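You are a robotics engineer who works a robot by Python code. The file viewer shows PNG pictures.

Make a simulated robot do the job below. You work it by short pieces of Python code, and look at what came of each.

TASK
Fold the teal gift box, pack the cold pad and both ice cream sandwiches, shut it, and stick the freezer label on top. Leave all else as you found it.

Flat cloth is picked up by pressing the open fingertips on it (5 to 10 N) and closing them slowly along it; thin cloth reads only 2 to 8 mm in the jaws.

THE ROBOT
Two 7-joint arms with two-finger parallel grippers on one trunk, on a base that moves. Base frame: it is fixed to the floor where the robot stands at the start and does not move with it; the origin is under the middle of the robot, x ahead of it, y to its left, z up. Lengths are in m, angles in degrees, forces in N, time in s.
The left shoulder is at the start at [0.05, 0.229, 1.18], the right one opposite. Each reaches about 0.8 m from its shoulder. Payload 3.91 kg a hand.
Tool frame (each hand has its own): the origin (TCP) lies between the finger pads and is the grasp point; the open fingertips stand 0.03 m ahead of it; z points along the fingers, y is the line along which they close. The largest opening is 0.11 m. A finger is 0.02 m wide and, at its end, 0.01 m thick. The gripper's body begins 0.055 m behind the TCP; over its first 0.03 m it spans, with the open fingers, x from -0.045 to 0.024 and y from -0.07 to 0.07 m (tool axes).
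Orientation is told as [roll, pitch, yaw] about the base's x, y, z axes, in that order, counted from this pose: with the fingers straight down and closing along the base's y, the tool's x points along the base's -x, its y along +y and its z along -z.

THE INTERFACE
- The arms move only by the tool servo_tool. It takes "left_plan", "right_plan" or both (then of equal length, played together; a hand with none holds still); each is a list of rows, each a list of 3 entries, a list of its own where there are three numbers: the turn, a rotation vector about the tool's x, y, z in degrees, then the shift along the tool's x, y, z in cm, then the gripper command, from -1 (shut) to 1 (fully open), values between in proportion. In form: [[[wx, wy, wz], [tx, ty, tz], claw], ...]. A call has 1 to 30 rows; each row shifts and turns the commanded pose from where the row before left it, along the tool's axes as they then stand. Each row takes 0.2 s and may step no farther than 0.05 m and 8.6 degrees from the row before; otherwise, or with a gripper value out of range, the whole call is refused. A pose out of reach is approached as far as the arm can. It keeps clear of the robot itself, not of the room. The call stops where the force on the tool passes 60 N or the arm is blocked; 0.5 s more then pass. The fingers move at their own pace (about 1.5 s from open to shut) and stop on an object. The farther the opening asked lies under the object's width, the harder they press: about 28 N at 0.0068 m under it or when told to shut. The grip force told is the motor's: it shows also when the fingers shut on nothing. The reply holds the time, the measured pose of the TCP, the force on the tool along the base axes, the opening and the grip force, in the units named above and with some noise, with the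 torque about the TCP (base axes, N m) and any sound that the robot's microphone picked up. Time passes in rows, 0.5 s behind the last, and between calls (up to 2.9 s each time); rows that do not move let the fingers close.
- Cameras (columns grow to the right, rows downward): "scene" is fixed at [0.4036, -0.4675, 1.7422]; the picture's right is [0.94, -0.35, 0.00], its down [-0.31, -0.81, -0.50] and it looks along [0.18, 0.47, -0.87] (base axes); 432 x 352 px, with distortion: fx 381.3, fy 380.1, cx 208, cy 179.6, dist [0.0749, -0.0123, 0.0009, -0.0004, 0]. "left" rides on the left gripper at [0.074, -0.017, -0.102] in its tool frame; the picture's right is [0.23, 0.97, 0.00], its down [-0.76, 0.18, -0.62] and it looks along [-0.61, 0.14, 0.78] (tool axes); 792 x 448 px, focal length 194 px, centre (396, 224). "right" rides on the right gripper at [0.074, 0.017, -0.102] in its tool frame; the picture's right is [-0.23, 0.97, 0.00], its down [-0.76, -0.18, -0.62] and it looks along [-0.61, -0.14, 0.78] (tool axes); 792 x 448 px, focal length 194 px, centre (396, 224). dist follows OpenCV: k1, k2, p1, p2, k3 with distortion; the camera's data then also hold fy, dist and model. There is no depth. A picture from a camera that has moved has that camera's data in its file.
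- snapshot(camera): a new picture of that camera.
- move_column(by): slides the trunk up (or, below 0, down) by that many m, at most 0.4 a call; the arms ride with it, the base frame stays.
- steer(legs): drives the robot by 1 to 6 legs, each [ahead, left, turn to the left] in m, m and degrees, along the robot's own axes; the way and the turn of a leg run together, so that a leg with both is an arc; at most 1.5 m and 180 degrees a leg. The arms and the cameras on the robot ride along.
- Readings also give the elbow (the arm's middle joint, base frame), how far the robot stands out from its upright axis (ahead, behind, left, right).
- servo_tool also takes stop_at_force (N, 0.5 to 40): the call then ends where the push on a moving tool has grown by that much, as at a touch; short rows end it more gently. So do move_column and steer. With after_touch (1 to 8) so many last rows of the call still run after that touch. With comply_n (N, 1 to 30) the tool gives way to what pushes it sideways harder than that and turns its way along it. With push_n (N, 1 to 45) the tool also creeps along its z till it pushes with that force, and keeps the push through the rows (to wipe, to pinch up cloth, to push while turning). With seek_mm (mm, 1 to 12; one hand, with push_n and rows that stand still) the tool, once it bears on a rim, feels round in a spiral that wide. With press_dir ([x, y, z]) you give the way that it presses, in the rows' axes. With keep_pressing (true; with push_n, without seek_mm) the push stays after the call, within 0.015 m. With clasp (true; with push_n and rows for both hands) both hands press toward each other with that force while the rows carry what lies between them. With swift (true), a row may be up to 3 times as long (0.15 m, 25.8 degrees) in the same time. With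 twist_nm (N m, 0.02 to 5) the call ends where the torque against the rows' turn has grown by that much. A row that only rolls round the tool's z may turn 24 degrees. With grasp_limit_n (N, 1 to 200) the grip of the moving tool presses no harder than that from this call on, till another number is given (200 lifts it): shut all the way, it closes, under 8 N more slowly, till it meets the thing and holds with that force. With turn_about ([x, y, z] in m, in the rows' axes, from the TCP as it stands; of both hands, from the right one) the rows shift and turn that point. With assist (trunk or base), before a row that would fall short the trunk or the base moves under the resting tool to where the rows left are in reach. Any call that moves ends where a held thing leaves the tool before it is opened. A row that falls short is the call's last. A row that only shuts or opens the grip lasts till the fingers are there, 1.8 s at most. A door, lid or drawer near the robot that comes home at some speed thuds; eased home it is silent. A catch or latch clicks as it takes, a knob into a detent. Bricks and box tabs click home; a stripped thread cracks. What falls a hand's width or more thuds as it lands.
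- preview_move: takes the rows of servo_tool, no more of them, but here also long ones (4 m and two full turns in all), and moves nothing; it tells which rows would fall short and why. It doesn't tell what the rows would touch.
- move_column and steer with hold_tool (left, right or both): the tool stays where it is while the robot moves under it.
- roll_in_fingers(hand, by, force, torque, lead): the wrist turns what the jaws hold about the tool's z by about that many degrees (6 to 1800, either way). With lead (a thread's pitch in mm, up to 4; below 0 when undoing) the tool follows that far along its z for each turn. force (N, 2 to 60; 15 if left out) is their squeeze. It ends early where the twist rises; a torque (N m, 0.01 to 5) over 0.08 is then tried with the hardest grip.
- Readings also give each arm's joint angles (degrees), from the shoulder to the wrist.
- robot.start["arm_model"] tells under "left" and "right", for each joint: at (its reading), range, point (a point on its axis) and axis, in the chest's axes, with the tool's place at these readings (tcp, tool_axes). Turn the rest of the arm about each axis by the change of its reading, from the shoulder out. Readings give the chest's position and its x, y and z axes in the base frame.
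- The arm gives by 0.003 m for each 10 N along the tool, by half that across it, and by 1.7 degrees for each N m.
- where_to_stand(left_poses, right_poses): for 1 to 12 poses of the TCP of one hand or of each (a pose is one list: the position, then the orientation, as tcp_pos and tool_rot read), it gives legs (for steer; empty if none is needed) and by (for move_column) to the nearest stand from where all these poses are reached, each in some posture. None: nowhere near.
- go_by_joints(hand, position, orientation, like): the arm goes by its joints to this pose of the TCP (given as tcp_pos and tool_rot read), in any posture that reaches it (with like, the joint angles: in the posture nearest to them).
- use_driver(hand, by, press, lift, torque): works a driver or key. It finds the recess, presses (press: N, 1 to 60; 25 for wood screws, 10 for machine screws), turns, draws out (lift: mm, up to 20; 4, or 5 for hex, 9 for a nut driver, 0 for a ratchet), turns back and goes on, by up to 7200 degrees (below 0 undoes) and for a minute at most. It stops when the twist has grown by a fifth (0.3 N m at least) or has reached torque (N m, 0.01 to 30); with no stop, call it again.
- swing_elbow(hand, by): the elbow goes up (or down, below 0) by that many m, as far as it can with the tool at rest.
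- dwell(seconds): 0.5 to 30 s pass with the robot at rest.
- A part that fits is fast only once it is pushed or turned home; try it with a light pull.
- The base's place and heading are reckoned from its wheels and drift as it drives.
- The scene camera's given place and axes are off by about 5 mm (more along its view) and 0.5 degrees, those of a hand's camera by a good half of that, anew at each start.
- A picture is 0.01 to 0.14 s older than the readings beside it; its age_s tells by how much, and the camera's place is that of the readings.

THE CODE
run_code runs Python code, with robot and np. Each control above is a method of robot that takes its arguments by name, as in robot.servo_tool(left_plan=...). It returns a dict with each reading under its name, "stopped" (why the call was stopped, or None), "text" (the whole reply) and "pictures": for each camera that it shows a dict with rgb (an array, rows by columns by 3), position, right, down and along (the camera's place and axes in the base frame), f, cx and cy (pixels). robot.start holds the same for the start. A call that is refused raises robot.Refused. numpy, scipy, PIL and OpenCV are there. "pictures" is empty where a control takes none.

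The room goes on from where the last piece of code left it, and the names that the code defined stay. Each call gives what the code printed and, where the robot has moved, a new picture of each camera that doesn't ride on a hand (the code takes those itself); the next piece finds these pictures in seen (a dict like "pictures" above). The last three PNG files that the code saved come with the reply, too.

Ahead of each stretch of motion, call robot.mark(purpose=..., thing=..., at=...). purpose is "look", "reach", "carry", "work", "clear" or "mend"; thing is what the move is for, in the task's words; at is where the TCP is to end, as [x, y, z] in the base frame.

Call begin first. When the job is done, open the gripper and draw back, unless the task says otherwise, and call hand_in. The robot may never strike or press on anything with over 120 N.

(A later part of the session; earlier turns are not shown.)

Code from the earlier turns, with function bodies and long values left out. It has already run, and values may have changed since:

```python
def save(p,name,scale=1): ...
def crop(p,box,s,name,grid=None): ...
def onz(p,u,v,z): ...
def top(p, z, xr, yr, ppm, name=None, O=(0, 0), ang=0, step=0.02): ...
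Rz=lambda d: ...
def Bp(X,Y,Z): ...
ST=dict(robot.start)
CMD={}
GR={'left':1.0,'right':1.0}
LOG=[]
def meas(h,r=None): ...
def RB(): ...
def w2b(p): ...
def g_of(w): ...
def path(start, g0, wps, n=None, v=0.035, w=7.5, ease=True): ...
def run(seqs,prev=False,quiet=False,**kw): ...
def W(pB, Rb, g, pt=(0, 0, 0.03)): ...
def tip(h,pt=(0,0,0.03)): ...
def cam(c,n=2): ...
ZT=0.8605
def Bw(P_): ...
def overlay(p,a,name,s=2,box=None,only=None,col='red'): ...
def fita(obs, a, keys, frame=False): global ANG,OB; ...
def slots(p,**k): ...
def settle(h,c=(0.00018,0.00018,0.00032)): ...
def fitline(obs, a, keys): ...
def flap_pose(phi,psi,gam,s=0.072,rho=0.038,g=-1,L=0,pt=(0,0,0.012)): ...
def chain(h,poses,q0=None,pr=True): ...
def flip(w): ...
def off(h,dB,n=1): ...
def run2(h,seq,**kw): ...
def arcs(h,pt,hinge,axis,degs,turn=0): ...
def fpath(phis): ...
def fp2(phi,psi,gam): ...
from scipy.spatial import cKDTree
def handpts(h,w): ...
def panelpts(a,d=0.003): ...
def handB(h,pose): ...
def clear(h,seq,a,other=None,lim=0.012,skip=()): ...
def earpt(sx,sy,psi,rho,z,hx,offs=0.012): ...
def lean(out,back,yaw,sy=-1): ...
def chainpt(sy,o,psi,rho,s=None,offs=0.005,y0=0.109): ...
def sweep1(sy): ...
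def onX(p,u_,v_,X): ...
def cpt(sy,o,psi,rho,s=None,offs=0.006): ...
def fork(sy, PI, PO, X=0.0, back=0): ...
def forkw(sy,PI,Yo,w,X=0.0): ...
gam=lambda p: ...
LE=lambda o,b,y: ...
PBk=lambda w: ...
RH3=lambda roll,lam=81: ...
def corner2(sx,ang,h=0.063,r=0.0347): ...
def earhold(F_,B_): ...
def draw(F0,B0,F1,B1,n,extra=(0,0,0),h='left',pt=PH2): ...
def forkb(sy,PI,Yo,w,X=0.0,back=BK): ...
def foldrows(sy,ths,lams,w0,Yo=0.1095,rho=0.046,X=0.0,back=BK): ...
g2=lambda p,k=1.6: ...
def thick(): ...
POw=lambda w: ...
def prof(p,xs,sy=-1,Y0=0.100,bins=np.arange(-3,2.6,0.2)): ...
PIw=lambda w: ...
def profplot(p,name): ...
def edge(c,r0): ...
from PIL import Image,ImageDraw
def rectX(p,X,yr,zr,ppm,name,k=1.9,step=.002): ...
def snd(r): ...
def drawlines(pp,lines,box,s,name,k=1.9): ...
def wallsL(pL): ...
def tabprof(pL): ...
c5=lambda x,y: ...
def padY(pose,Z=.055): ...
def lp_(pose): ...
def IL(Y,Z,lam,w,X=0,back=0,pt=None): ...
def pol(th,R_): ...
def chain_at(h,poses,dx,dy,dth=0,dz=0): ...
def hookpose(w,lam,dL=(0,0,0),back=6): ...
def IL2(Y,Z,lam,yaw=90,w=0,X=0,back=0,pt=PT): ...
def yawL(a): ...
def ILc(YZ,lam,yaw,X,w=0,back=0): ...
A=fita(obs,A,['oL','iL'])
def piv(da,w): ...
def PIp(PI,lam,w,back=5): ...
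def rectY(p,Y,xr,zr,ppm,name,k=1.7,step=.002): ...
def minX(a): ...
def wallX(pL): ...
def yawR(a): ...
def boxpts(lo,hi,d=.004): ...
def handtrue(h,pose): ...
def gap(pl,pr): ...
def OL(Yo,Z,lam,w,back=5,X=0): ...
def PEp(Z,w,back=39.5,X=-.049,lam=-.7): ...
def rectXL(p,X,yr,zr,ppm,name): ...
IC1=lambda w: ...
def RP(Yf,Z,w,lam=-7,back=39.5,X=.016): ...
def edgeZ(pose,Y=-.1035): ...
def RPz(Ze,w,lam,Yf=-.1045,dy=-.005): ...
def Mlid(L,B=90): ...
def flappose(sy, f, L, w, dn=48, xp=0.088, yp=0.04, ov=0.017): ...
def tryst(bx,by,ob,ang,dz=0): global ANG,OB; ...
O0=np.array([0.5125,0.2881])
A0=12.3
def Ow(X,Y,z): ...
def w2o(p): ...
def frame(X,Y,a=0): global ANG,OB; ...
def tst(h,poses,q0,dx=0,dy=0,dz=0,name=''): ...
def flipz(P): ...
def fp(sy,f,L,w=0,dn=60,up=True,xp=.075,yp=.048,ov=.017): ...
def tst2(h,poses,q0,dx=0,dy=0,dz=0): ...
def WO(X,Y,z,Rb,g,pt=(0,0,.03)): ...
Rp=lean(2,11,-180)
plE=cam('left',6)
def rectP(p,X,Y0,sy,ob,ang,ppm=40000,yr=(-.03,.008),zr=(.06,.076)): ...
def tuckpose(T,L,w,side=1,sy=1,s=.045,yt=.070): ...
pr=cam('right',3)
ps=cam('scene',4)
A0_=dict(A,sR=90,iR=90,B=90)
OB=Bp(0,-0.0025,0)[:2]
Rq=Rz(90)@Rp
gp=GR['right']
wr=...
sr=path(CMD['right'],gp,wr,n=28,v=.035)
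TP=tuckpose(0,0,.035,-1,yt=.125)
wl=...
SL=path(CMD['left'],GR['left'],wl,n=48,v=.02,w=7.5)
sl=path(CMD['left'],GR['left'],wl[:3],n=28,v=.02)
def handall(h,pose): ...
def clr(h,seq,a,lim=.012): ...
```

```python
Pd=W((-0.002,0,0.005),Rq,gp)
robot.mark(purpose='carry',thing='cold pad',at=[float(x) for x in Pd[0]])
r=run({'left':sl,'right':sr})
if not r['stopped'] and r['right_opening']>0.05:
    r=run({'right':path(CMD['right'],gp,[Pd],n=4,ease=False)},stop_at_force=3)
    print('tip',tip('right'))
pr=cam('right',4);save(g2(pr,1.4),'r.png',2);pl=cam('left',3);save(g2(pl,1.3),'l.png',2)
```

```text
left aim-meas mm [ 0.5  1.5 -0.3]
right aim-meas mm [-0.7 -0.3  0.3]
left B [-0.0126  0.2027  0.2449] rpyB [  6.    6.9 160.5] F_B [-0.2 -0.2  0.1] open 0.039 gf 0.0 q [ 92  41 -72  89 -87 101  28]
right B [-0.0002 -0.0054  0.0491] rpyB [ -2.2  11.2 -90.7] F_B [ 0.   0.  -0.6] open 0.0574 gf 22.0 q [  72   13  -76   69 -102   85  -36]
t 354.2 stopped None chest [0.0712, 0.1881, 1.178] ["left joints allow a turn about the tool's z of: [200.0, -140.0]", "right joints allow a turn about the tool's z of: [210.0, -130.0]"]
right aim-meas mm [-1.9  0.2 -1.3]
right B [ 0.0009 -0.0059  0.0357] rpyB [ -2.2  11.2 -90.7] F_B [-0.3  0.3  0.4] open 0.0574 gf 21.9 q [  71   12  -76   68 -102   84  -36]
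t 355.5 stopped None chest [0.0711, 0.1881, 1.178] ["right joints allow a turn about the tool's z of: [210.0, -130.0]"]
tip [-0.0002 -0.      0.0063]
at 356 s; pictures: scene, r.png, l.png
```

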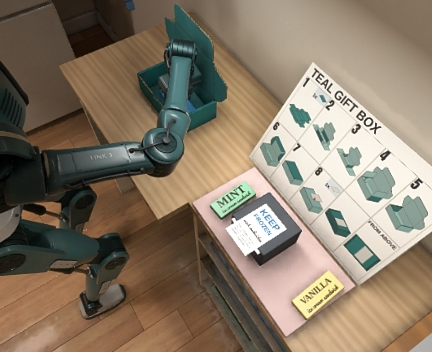

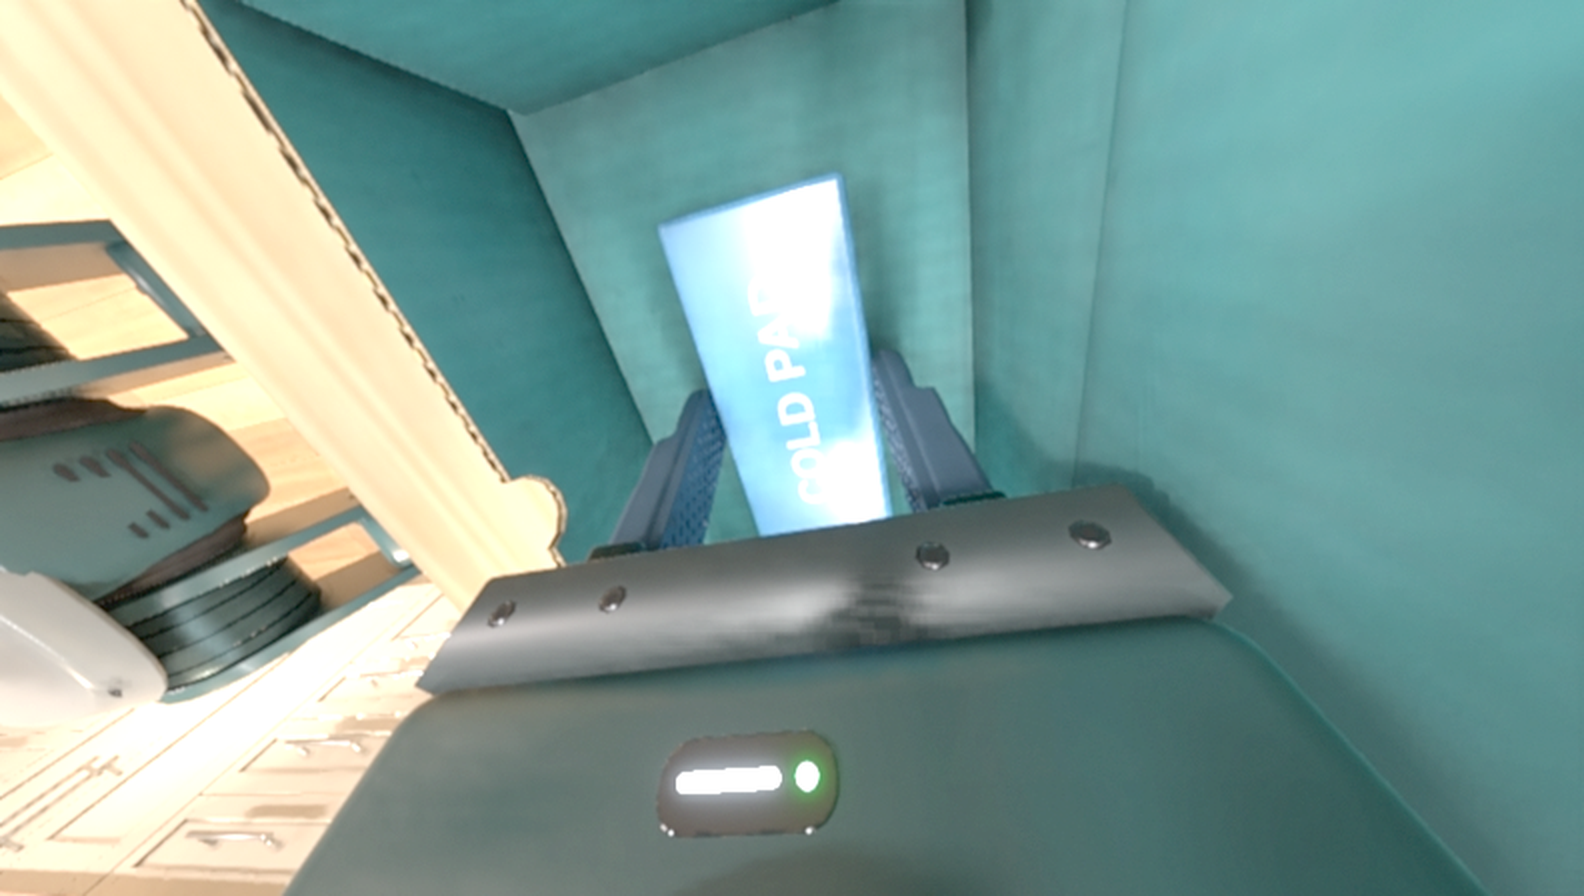

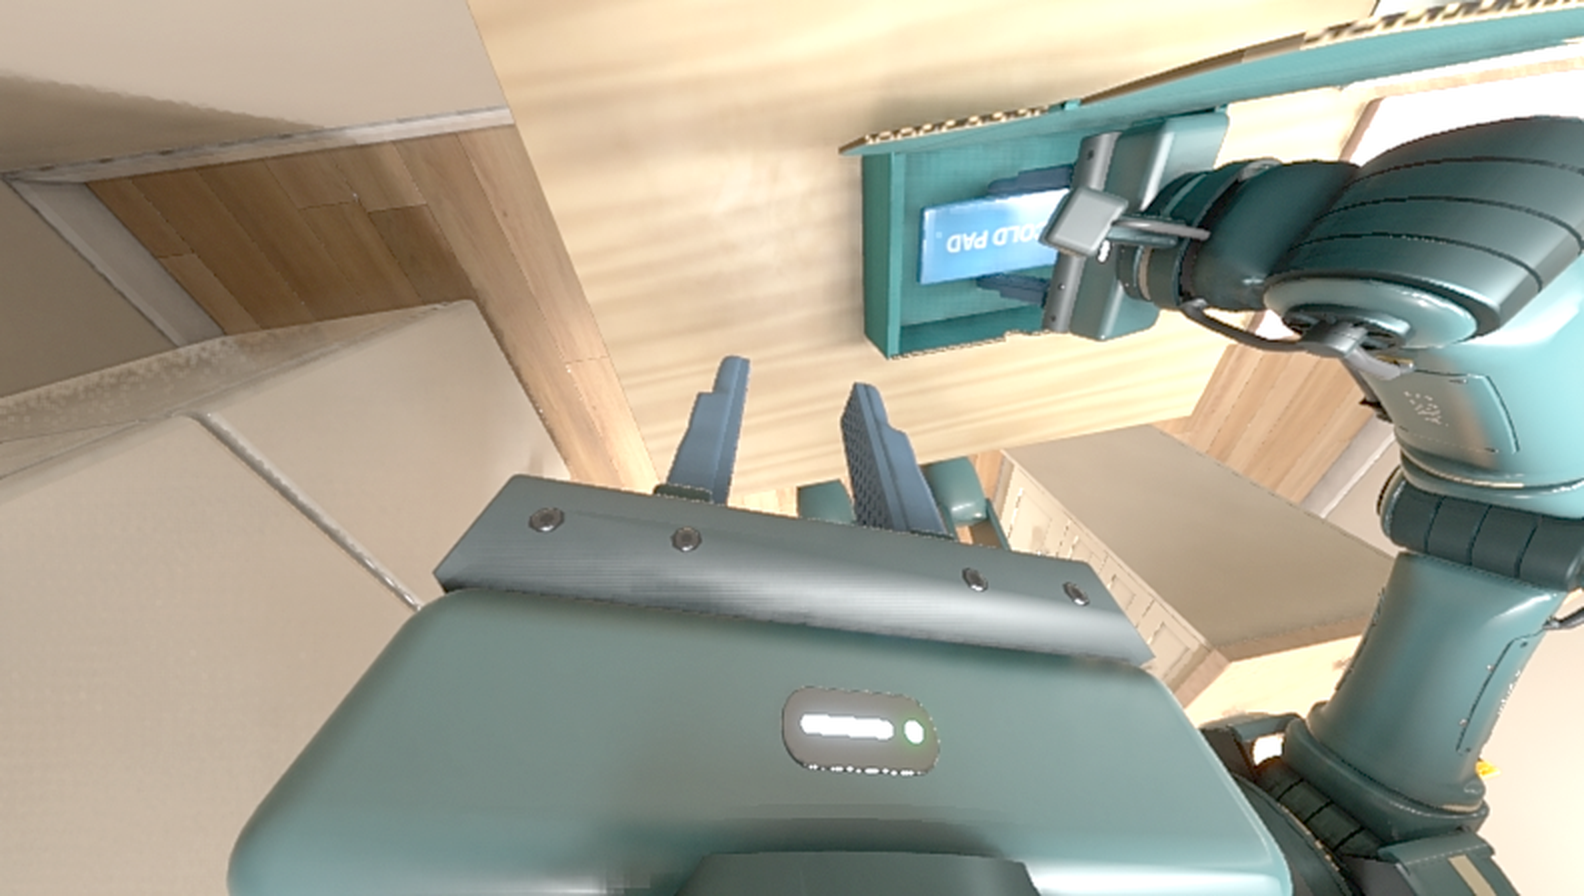

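```python
Rv=Rz(3.3)@lean(0,16,-180);go_=g_of(.067);gv=g_of(.06)
p,R=CMD['right'];p=p+RB()@[-.0015,0,0]
wr=[W((-0.004,-0.002,0.07),Rq,go_),W((-0.016,-0.06,0.115),Rq,go_),WO(0.02,-0.33,0.99,Rz(50)@lean(0,14,-180),gv),WO(0.03,-0.60,0.975,Rz(6)@Rv,gv),WO(0.04,-0.666,0.935,Rv,gv),WO(0.042,-0.668,0.897,Rv,gv)]
sr=[(CMD['right'][0],R,go_)]*2+path(CMD['right'],go_,wr,n=26,v=.035)
clr('right',sr[2:9],A0_)
for i in range(16,28): print(i,w2o(sr[i][0]+sr[i][1]@[0,0,.03]).round(3))
r=run({'right':sr},prev=True)
if 'every row' in r['text']:
    robot.mark(purpose='clear',thing='cold pad',at=[float(x) for x in wr[1][0]])
    robot.mark(purpose='reach',thing='vanilla ice cream sandwich',at=[float(x) for x in sr[-1][0]])
    r=run({'right':sr})
    pr=cam('right',4);top(pr,0.886,(-0.03,0.12),(-0.73,-0.60),6000,'a.png',O=O0,ang=A0,step=0.01)
    p,R=meas('right');print([w2o(p+R@[0,s*.03,.03]).round(4) for s in(1,-1)])
    pl=cam('left',6);crop(g2(pl,1.5),(400,20,700,200),5,'l.png',20)
```

```text
0 [-0.002  0.     0.018] ['body-L 10', 'f+1-L 10']
1 [-0.003 -0.     0.044] ['body-L 11', 'f+1-L 11']
2 [-0.004 -0.002  0.073] ['body-L 12', 'body-T 12', 'f+1-L 12']
3 [-0.008 -0.022  0.098] []
4 [-0.015 -0.055  0.114] []
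5 [-0.02  -0.083  0.118] []
6 [-0.025 -0.113  0.121] []
16 [ 0.016 -0.383  0.99 ]
17 [ 0.016 -0.417  0.989]
18 [ 0.017 -0.451  0.987]
19 [ 0.019 -0.485  0.986]
20 [ 0.022 -0.519  0.983]
21 [ 0.025 -0.551  0.98 ]
22 [ 0.028 -0.583  0.977]
23 [ 0.032 -0.614  0.972]
24 [ 0.036 -0.649  0.956]
25 [ 0.04  -0.666  0.933]
26 [ 0.042 -0.668  0.91 ]
27 [ 0.042 -0.668  0.897]
every row is in reach
right aim-meas mm [-0.8  0.8  0.2]
right B [-0.0405 -0.6618  0.0651] rpyB [  -0.2   16.1 -176.8] F_B [ 0.5 -0.1  0.3] open 0.061 gf 0.0 q [ 64  66 -57  39 -94  74 -34]
t 361.9 stopped None chest [0.071, 0.1881, 1.178] ["right joints allow a turn about the tool's z of: [200.0, -130.0]"]
[array([ 0.0445, -0.6987,  0.8967]), array([ 0.0411, -0.6388,  0.8969])]
at 362 s; pictures: scene, a.png, l.png
```

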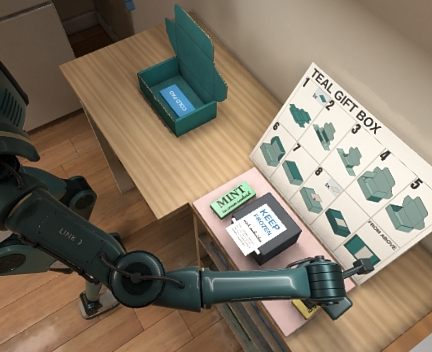

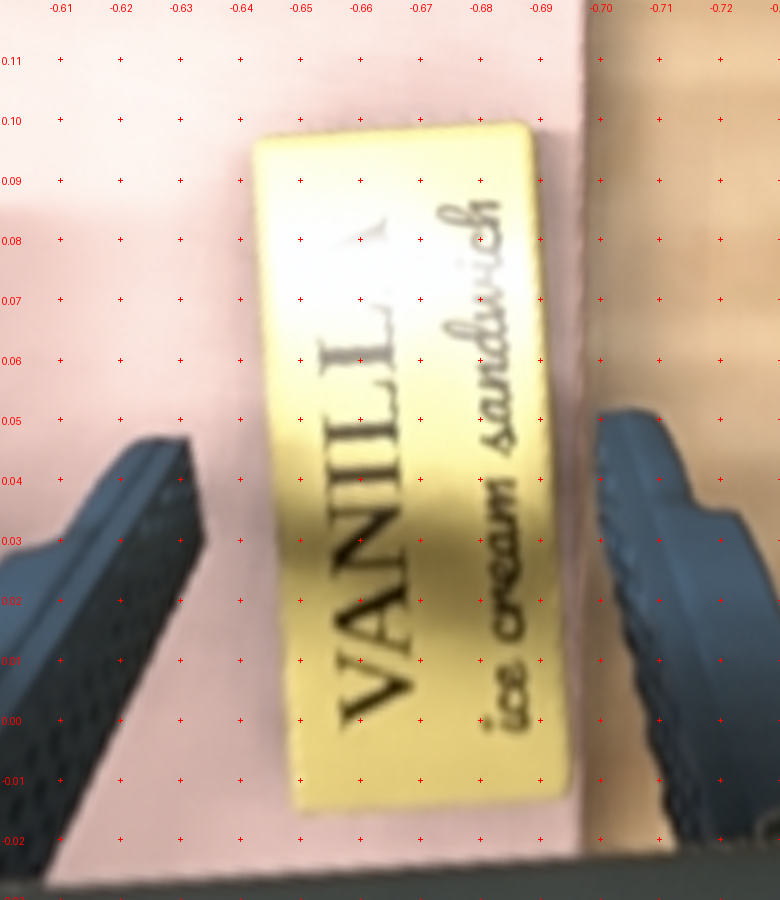

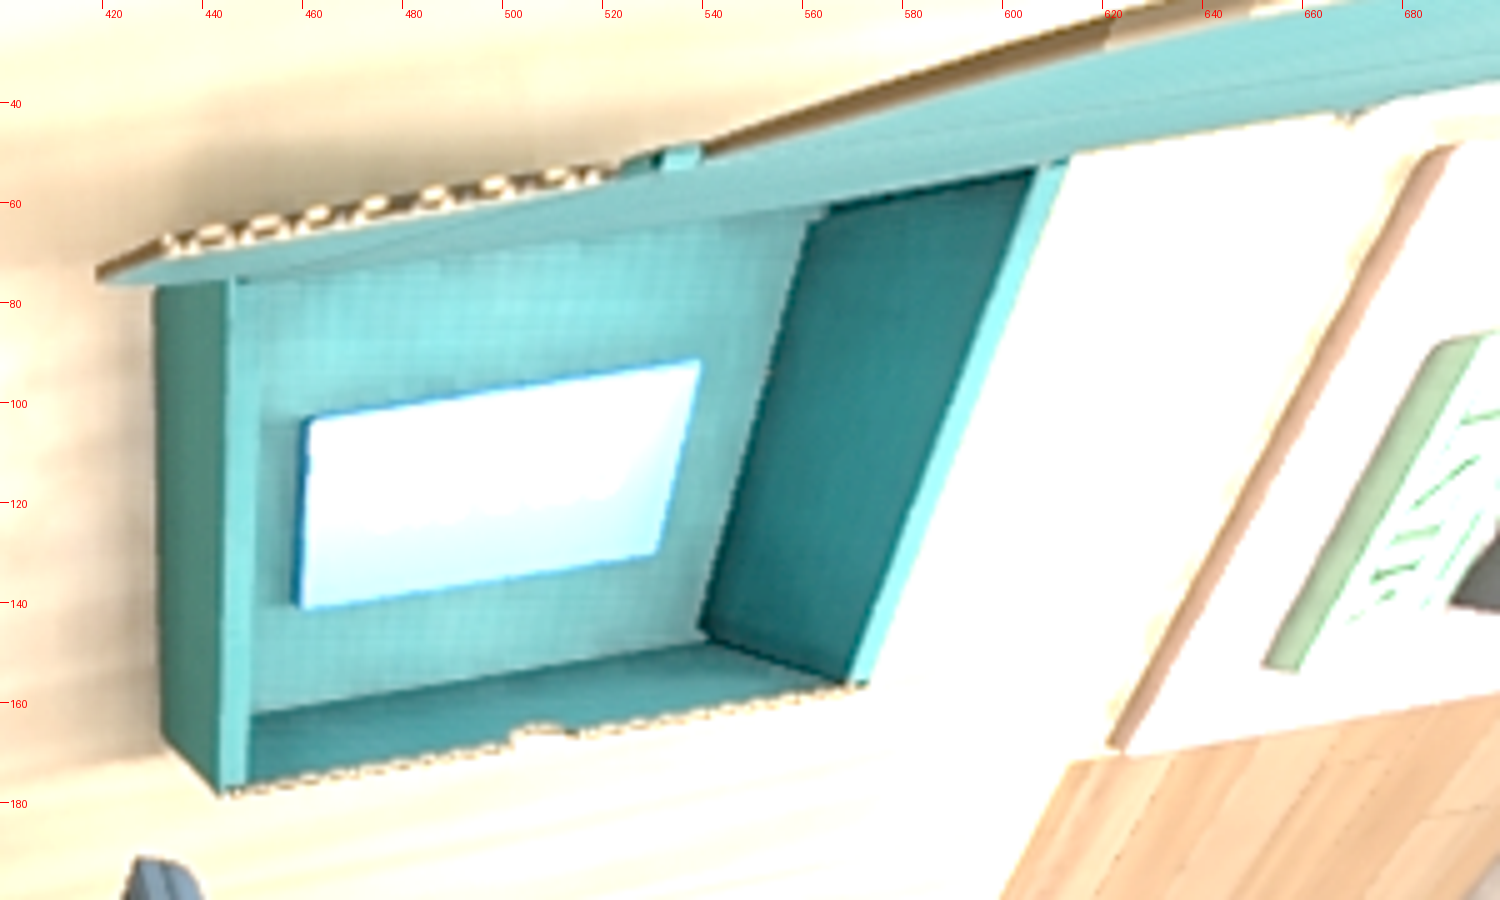

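```python
Pv=WO(0.0415,-0.6680,0.8757,Rv,gv)
robot.mark(purpose='reach',thing='vanilla ice cream sandwich',at=[float(x) for x in Pv[0]])
sq=path(CMD['right'],gv,[Pv],n=3,ease=False)+[(Pv[0],Pv[1],g_of(.0445))]
r=run({'right':sq})
p,R=meas('right');print('tip',w2o(p+R@[0,0,.03]).round(4))
# the mint from the left hand's and the scene camera
ps=cam('scene',6);top(ps,0.886,(-0.07,0.11),(-0.44,-0.31),5000,'a.png',O=O0,ang=A0,step=0.01);top(pl,0.886,(-0.07,0.11),(-0.44,-0.31),5000,'b.png',O=O0,ang=A0,step=0.01);
```

```text
right aim-meas mm [-1.   0.4  0.6]
right B [-0.0408 -0.6613  0.0434] rpyB [  -0.2   16.1 -176.9] F_B [-1.   0.  -0.3] open 0.0475 gf 10.5 q [ 62  65 -57  37 -93  72 -35]
t 363.6 stopped None chest [0.0711, 0.1881, 1.178] ["right joints allow a turn about the tool's z of: [200.0, -130.0]"]
tip [ 0.0425 -0.6683  0.8751]
at 364 s; pictures: scene, a.png, b.png
```

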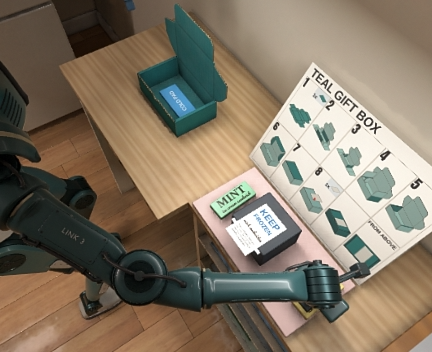

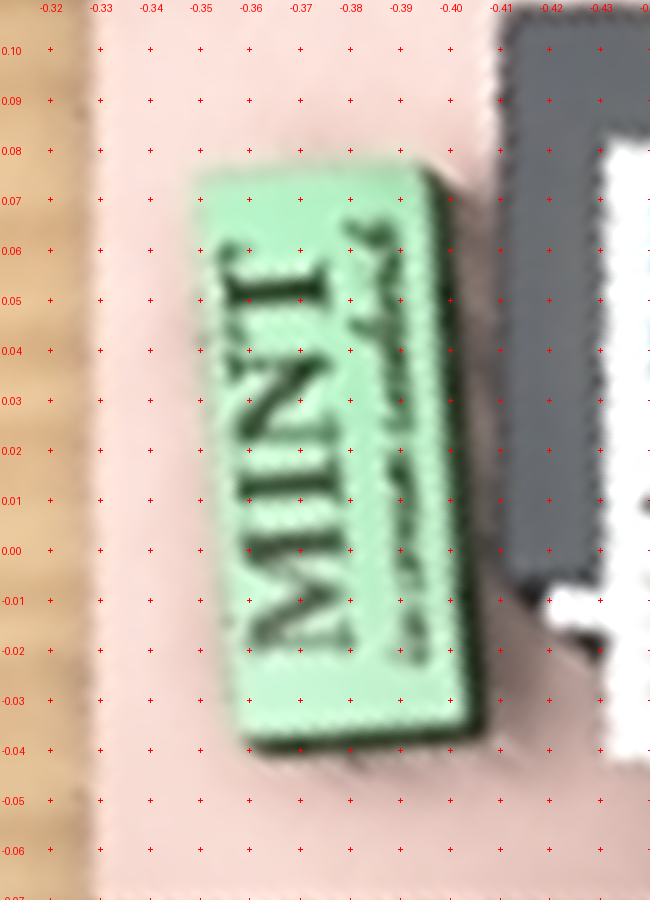

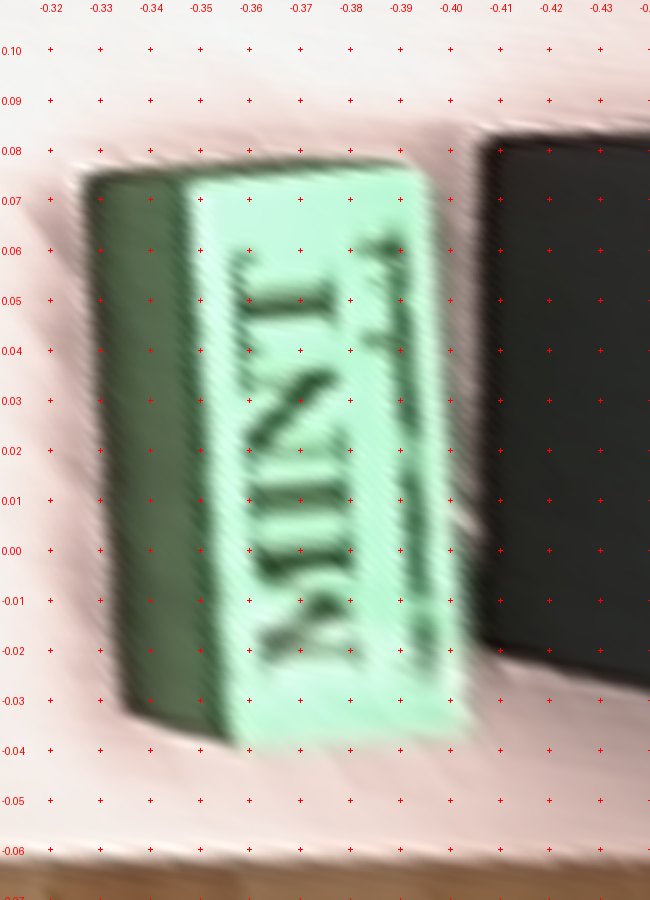

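```python
print([w2b(onz(pl,400+u/5,20+v/5,ZT+.015)).round(3) for u,v in((305,420),(700,360),(660,553),(302,608))])
gp=GR['right'];Rv2=Rz(90)@lean(0,16,-180)
wr=[WO(0.041,-0.666,0.92,Rv,gp),WO(0.033,-0.615,0.978,Rz(5)@Rv,gp),WO(0.015,-0.33,0.997,Rz(52)@Rv,gp),W((-0.018,-0.09,0.124),Rv2,gp),W((-0.003,-0.003,0.098),Rv2,gp),W((-0.002,0,0.033),Rv2,gp)]
sr=path(CMD['right'],gp,wr,n=27,v=.035)
for i in range(0,9): print(i,w2o(sr[i][0]+sr[i][1]@[0,0,.03]).round(3))
clr('right',sr[20:],A0_)
r=run({'right':sr},prev=True)
Pd=W((-0.002,0,0.0165),Rv2,gp)
if 'every row' in r['text']:
    robot.mark(purpose='carry',thing='vanilla ice cream sandwich',at=[float(x) for x in Pd[0]])
    r=run({'right':sr})
    if not r['stopped'] and r['right_opening']>0.046:
        r=run({'right':path(CMD['right'],gp,[Pd],n=4,ease=False)},stop_at_force=2.5)
        print('tip',tip('right'))
    pr=cam('right',3);save(g2(pr,1.2),'r.png',1.5);pl=cam('left',4);crop(g2(pl,1.2),(400,20,700,200),4,'l.png',20)
```

```text
[array([0.027, 0.067, 0.015]), array([ 0.027, -0.063,  0.015]), array([-0.03 , -0.065,  0.015]), array([-0.028,  0.064,  0.015])]
0 [ 0.041 -0.668  0.888]
1 [ 0.041 -0.667  0.911]
2 [ 0.04  -0.658  0.94 ]
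3 [ 0.036 -0.635  0.968]
4 [ 0.032 -0.609  0.979]
5 [ 0.029 -0.582  0.983]
6 [ 0.024 -0.552  0.987]
7 [ 0.02 -0.52  0.99]
8 [ 0.016 -0.486  0.992]
0 [-0.019 -0.094  0.124] []
1 [-0.012 -0.059  0.12 ] []
2 [-0.006 -0.022  0.111] []
3 [-0.003 -0.003  0.099] []
4 [-0.003 -0.001  0.075] []
5 [-0.002 -0.     0.047] []
6 [-0.002 -0.     0.033] []
every row is in reach
right aim-meas mm [ 52.4 554.2 -90.7]
right B [-0.0544 -0.5625  0.1525] rpyB [   0.2   16.  -162.3] F_B [-0.3  1.   0.5] open 0.0446 gf 0.1 q [ 65  78 -55  74 -92  84 -24]
t 365.6 stopped stopped in row 8 (right hand): the held thing left the tool; the commanded pose is now the measured one chest [0.0713, 0.1876, 1.178] ["right joints allow a turn about the tool's z of: [190.0, -140.0]", 'stopped in row 8 (right hand): the held thing left the tool; the commanded pose is now the measured one']
at 366 s; pictures: scene, r.png, l.png
```

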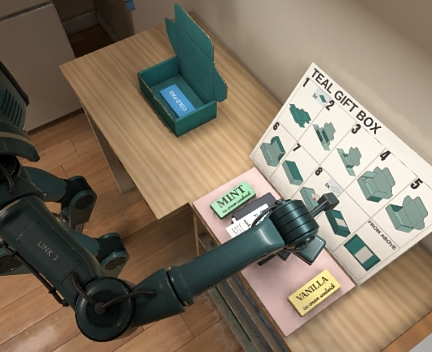

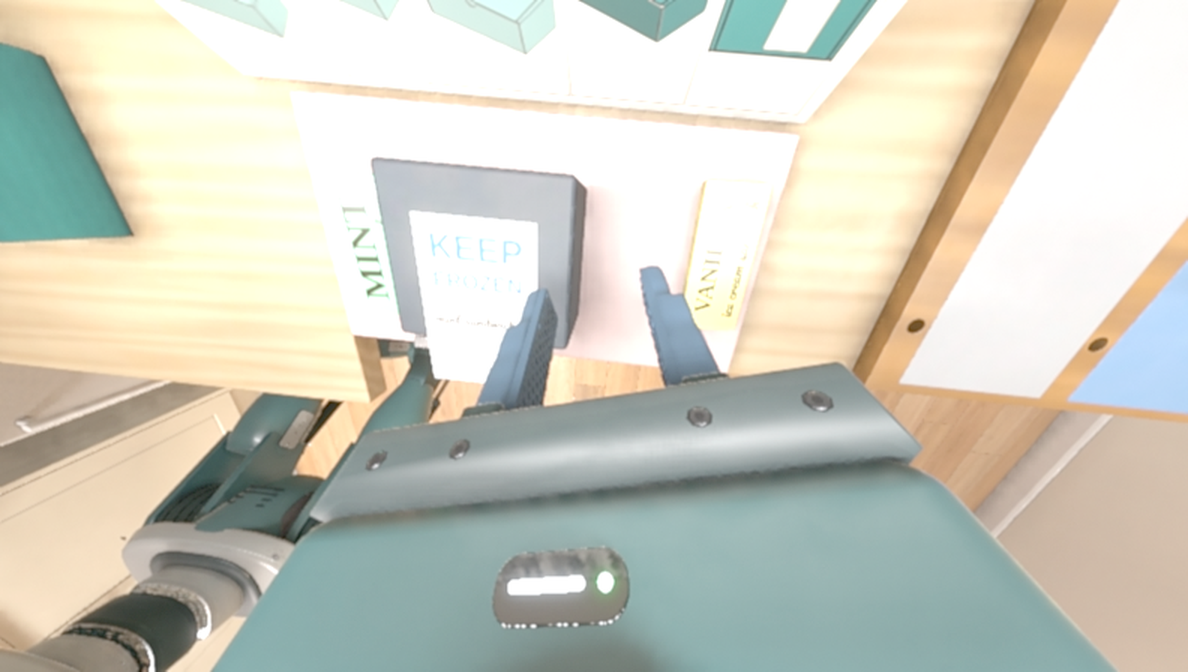

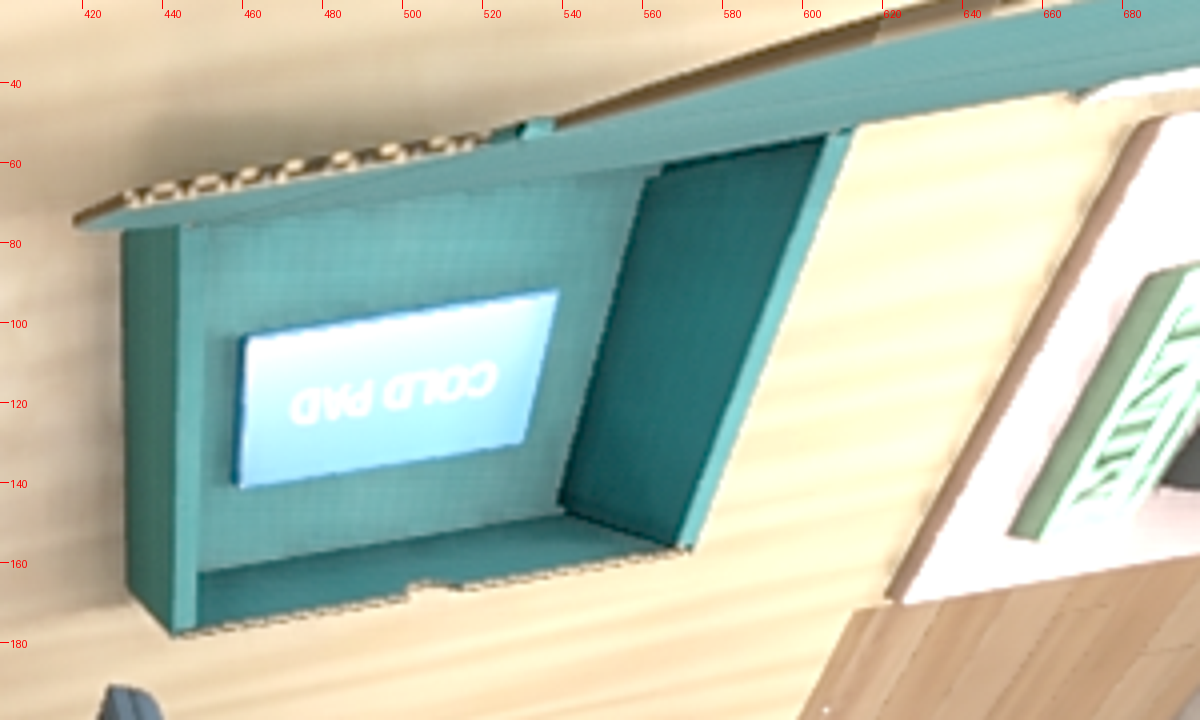

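```python
pr=cam('right',6);ps=cam('scene',6)
dk=lambda p,k=2.2:dict(p,rgb=(((p['rgb']/255.)**k)*255).astype(np.uint8))
a=top(dk(pr),0.886,(-0.04,0.12),(-0.72,-0.60),5000,None,O=O0,ang=A0,step=0.01);b=top(ps,0.886,(-0.04,0.12),(-0.72,-0.60),5000,None,O=O0,ang=A0,step=0.01)
Image.fromarray(np.hstack([np.array(a),np.array(b)])).save('a.png')
crop(dk(pl,1.3),(640,60,740,180),9,'b.png',10)
for l in LOG[-3:]: print(l['clock'],l['right_opening'],l['right_gripper_force'],l['right_contact_force'],l.get('heard'))
```

```text
361.9 0.061 0.0 [0.5, 0.0, 0.3] None
363.6 0.0475 10.5 [-1.0, -0.2, -0.3] None
365.6 0.0446 0.1 [-0.5, 0.9, 0.5] None
at 366 s; pictures: a.png, b.png
```

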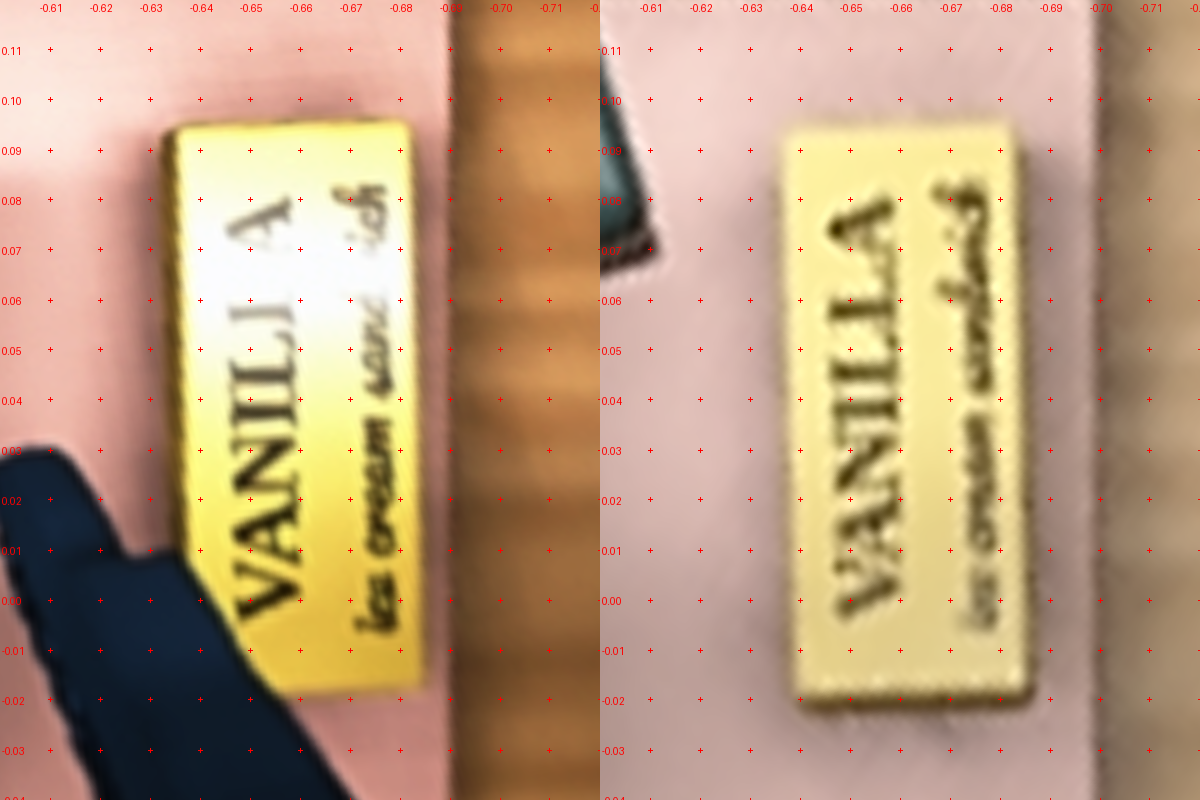

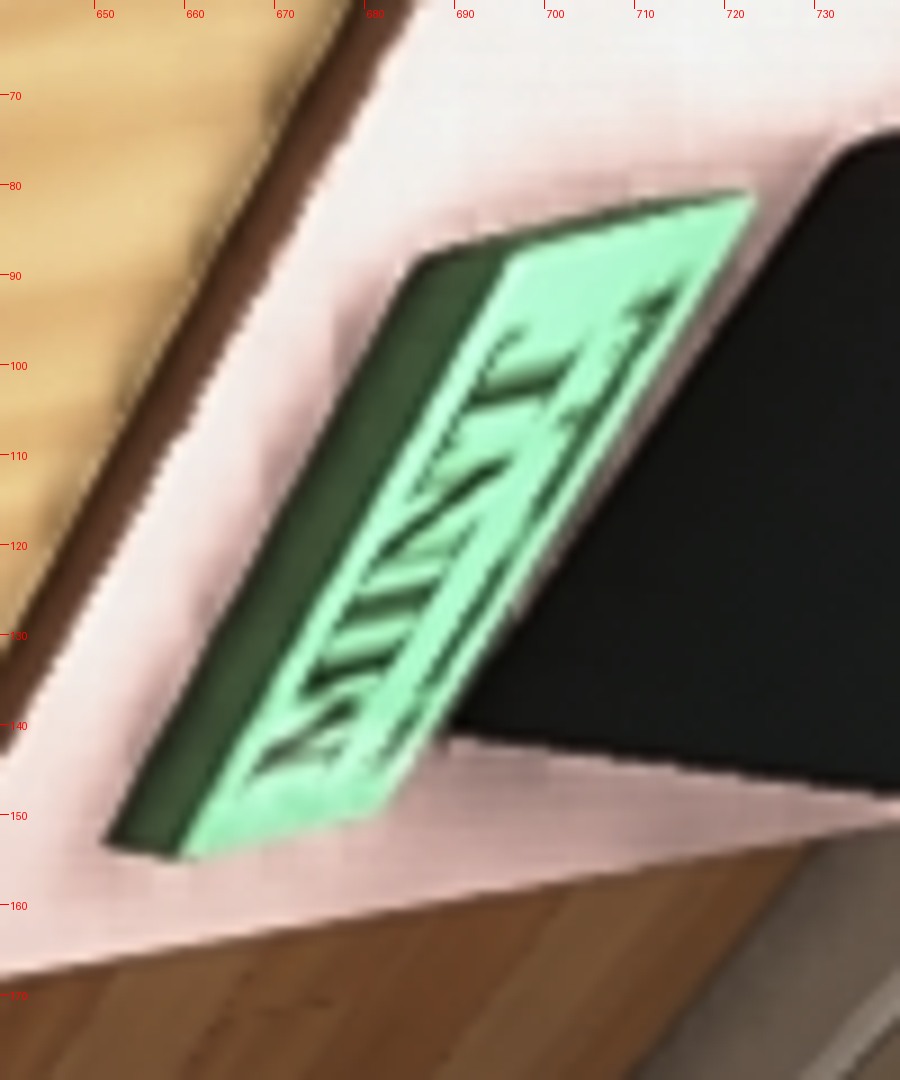

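```python
Rv=Rz(1.5)@lean(0,11,-180);gv=g_of(.061)
w1=[WO(0.035,-0.648,0.945,Rv,gv),WO(0.038,-0.6595,0.905,Rv,gv),WO(0.038,-0.660,0.884,Rv,gv)];Pv=WO(0.038,-0.660,0.869,Rv,gv)
sr=path(CMD['right'],GR['right'],w1,v=.025)
for s in sr: print(w2o(s[0]+s[1]@[0,0,.03]).round(3),round((s[2]+1)*.055,3))
r=run({'right':sr+[Pv]},prev=True)
if 'every row' in r['text']:
    robot.mark(purpose='mend',thing='vanilla ice cream sandwich (slipped out of the fingers)',at=[float(x) for x in Pv[0]])
    r=run({'right':sr})
    r=run({'right':path(CMD['right'],gv,[Pv],n=5,ease=False)},stop_at_force=4)
    p,R=meas('right');print('tip',w2o(p+R@[0,0,.03]).round(4),ST['right_torque'])
    pr=cam('right',4);crop(dk(pr,1.5),(280,60,520,280),5,'a.png',20)
```

```text
[ 0.029 -0.577  0.983] 0.046
[ 0.031 -0.596  0.979] 0.049
[ 0.032 -0.618  0.97 ] 0.053
[ 0.034 -0.635  0.959] 0.057
[ 0.035 -0.647  0.946] 0.061
[ 0.037 -0.655  0.929] 0.061
[ 0.038 -0.659  0.907] 0.061
[ 0.038 -0.66   0.891] 0.061
[ 0.038 -0.66   0.884] 0.061
every row is in reach
right aim-meas mm [ 0.9 -1.  -0.3]
right B [-0.0436 -0.6516  0.0532] rpyB [   0.1   11.5 -178.6] F_B [0.5 0.7 0.3] open 0.0606 gf 0.2 q [ 63  64 -57  40 -98  77 -30]
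t 367.8 stopped None chest [0.0712, 0.1882, 1.178] ["right joints allow a turn about the tool's z of: [200.0, -140.0]"]
right aim-meas mm [ 0.6 -1.  -4. ]
right B [-0.0433 -0.6517  0.0419] rpyB [   0.1   11.5 -178.6] F_B [0.3 0.  0.4] open 0.0605 gf 0.0 q [ 62  64 -57  39 -98  76 -30]
t 369.5 stopped stopped in row 5 (right hand): the force on the tool changed by as much as was asked; the commanded pose now lies on the row's line, as far along as the tool got chest [0.071, 0.1882, 1.178] ["right joints allow a turn about the tool's z of: [200.0, -140.0]", "stopped in row 5 (right hand): the force on the tool changed by as much as was asked; the commanded pose now lies on the row's line, as far along as the tool got"]
tip [ 0.0377 -0.6591  0.873 ] [0.02, 0.02, -0.01]
at 370 s; pictures: scene, a.png
```

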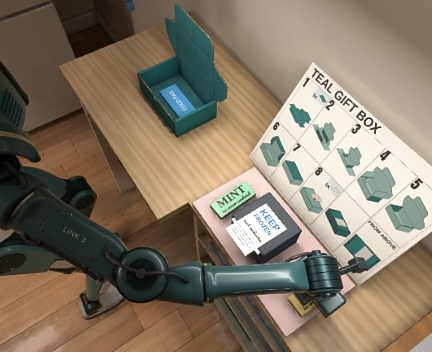

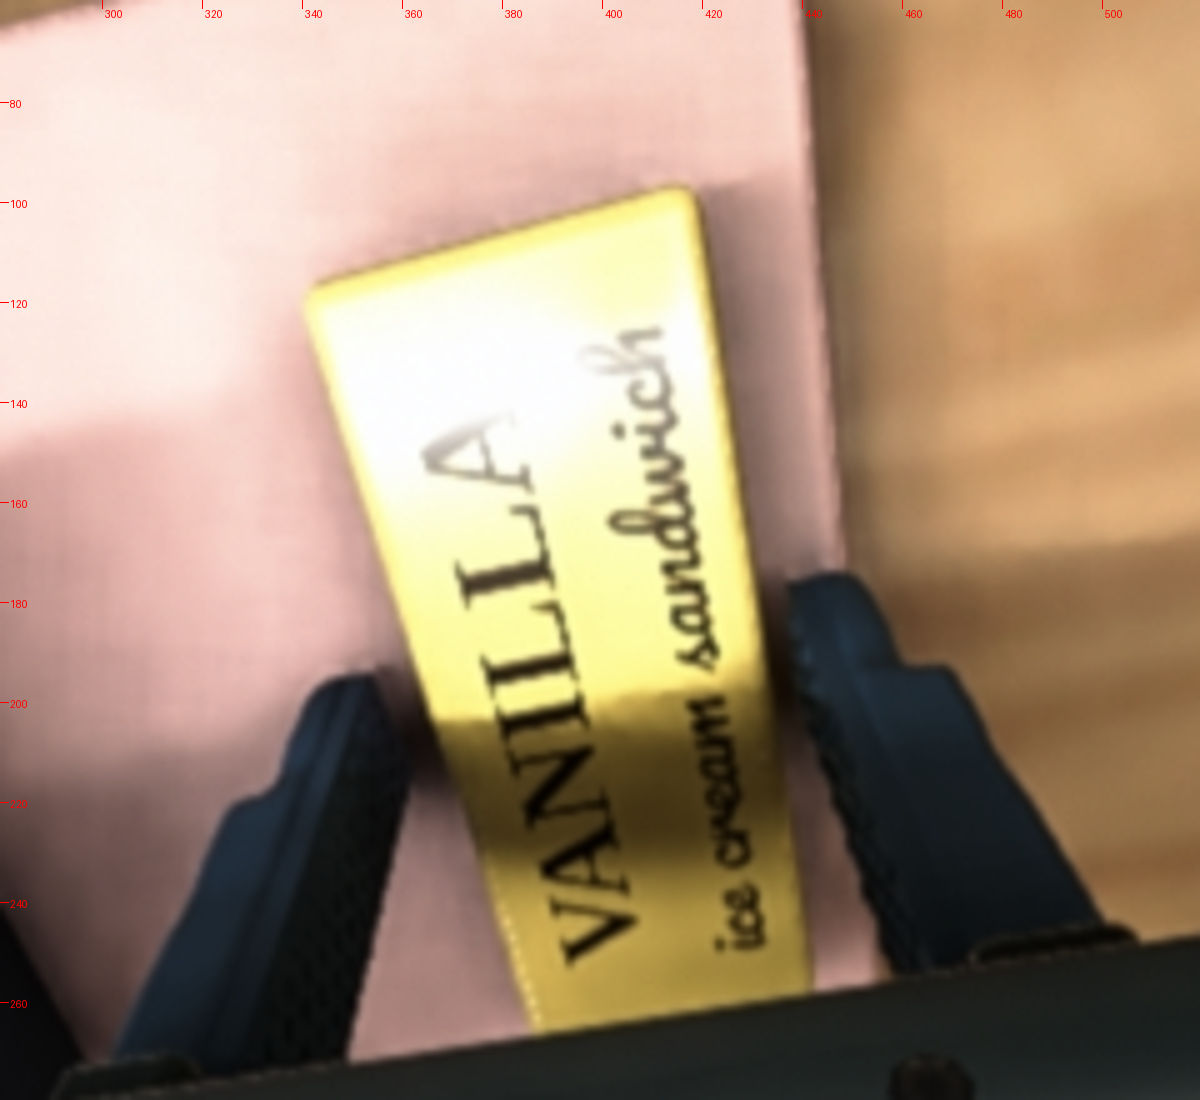

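```python
gp=g_of(.0415);p,R=CMD['right']
r=run({'right':[(p,R,gp)]})
pA=cam('right',3)
robot.mark(purpose='carry',thing='vanilla ice cream sandwich',at=[float(x) for x in W((-0.002,0,0.0165),Rz(90)@lean(0,11,-180),gp)[0]])
r=run({'right':path(CMD['right'],gp,[(p+np.array([0,0,.025]),R,gp)],n=4)})
pB=cam('right',3)
Image.fromarray(np.hstack([dk(x,1.5)['rgb'][60:280,300:500] for x in(pA,pB)])).resize((1600,880),Image.BICUBIC).save('a.png')
```

```text
right aim-meas mm [-0.2  0.2 -0.4]
right B [-0.0431 -0.6519  0.0423] rpyB [  -0.1   11.3 -178.6] F_B [-1.   0.2  1.6] open 0.0475 gf 21.6 q [ 63  63 -57  38 -98  76 -31]
t 370.4 stopped None chest [0.071, 0.1883, 1.178] ["right joints allow a turn about the tool's z of: [200.0, -140.0]"]
right aim-meas mm [-1.2 -0.3  0. ]
right B [-0.0421 -0.6514  0.0669] rpyB [  -0.3   11.  -178.6] F_B [ 0.5  0.2 -0.1] open 0.0475 gf 21.7 q [ 65  64 -57  39 -99  79 -30]
t 371.7 stopped None chest [0.0712, 0.1881, 1.178] ["right joints allow a turn about the tool's z of: [200.0, -140.0]"]
at 372 s; pictures: scene, a.png
```

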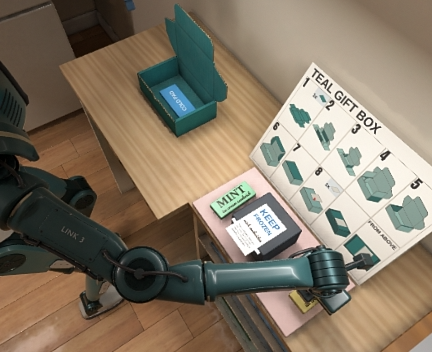

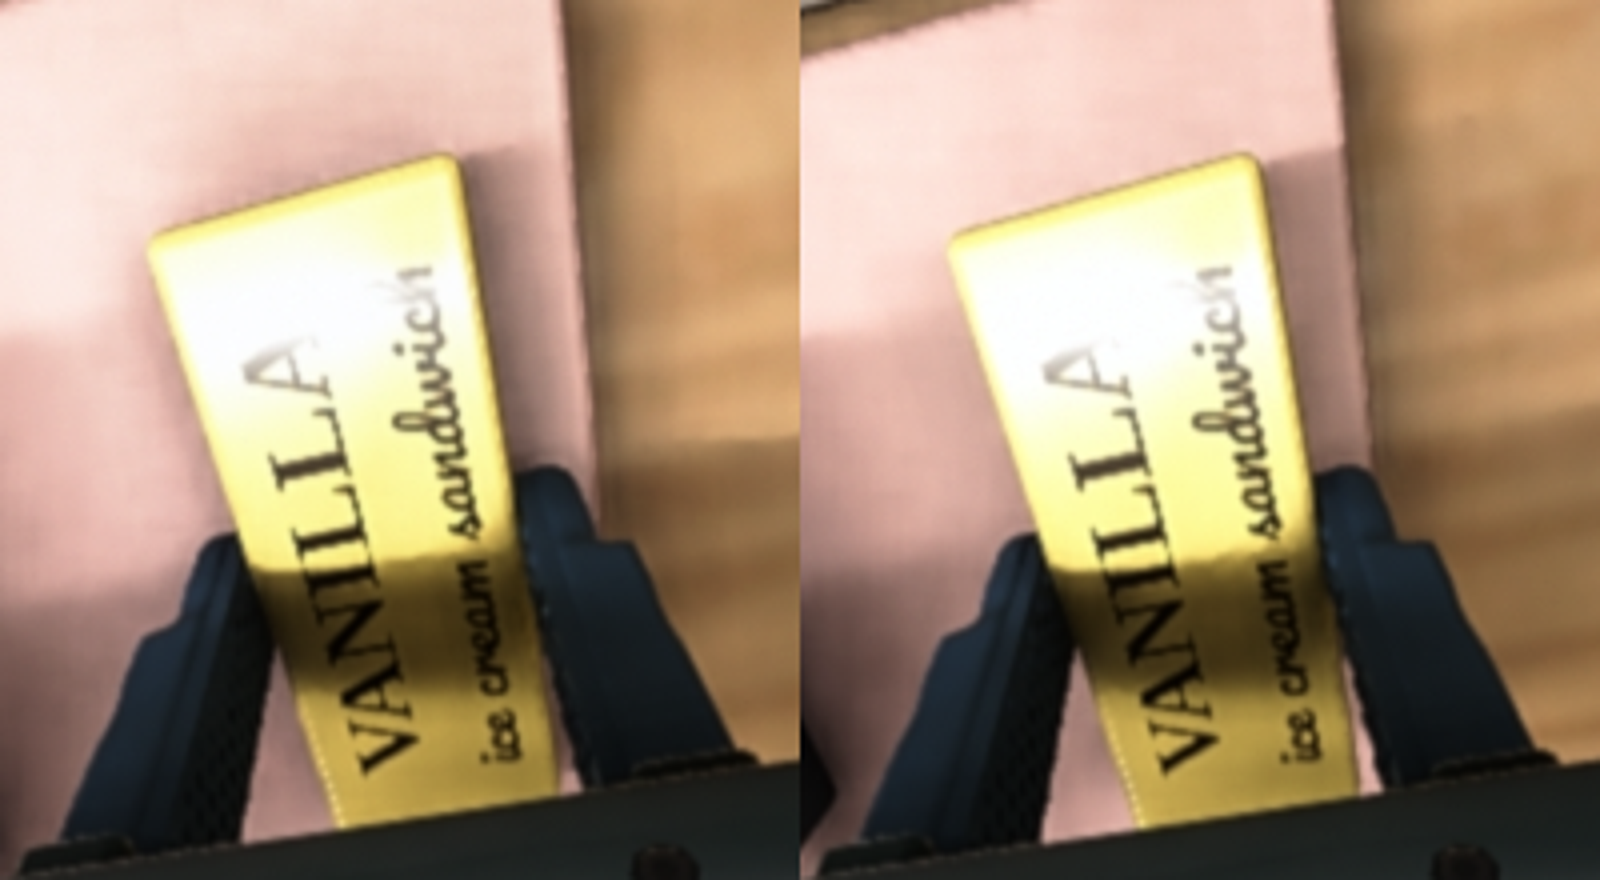

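```python
Rv2=Rz(90)@lean(0,11,-180)
wr=[WO(0.037,-0.655,0.935,Rv,gp),WO(0.031,-0.61,0.978,Rz(5)@Rv,gp),WO(0.015,-0.33,0.995,Rz(54)@Rv,gp),W((-0.018,-0.09,0.122),Rv2,gp),W((-0.003,-0.003,0.096),Rv2,gp),W((-0.002,0,0.028),Rv2,gp)]
sr=path(CMD['right'],gp,wr,n=29,v=.035)
clr('right',sr[24:],A0_)
r=run({'right':sr},prev=True)
Pd=W((-0.002,0,0.0125),Rv2,gp)
if 'every row' in r['text']:
    robot.mark(purpose='carry',thing='vanilla ice cream sandwich',at=[float(x) for x in Pd[0]])
    r=run({'right':sr})
    if not r['stopped'] and r['right_opening']>0.046:
        r=run({'right':path(CMD['right'],gp,[Pd],n=4,ease=False)},stop_at_force=2.5)
        print('tip',tip('right'))
    pr=cam('right',3);save(pr,'r.png',1.5);pl=cam('left',4);crop(g2(pl,1.2),(400,20,700,200),4,'l.png',20)
```

```text
0 [-0.004 -0.011  0.104] []
1 [-0.003 -0.002  0.091] []
2 [-0.002 -0.001  0.066] []
3 [-0.002 -0.     0.041] []
4 [-0.002 -0.     0.028] []
every row is in reach
right aim-meas mm [-0.9 -0.2 -0.9]
right B [-0.0011 -0.0055  0.0583] rpyB [ -0.3  11.4 -90.2] F_B [-1.   0.  -0.6] open 0.0475 gf 21.3 q [  70   13  -72   72 -106   86  -35]
t 378.0 stopped None chest [0.0699, 0.1871, 1.1812] ["right joints allow a turn about the tool's z of: [230.0, -130.0]"]
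right aim-meas mm [-0.4  0.3 -5.3]
right B [-0.0016 -0.006   0.0472] rpyB [ -0.4  11.2 -90.3] F_B [ 0.4 -0.8  1.7] open 0.0475 gf 21.4 q [  69   13  -73   71 -106   86  -35]
t 379.4 stopped stopped in row 4 (right hand): the force on the tool changed by as much as was asked; the commanded pose now lies on the row's line, as far along as the tool got chest [0.0697, 0.187, 1.1812] ["right joints allow a turn about the tool's z of: [230.0, -130.0]", "stopped in row 4 (right hand): the force on the tool changed by as much as was asked; the commanded pose now lies on the row's line, as far along as the tool got"]
tip [-0.0018 -0.0002  0.0178]
at 379 s; pictures: scene, r.png, l.png
```

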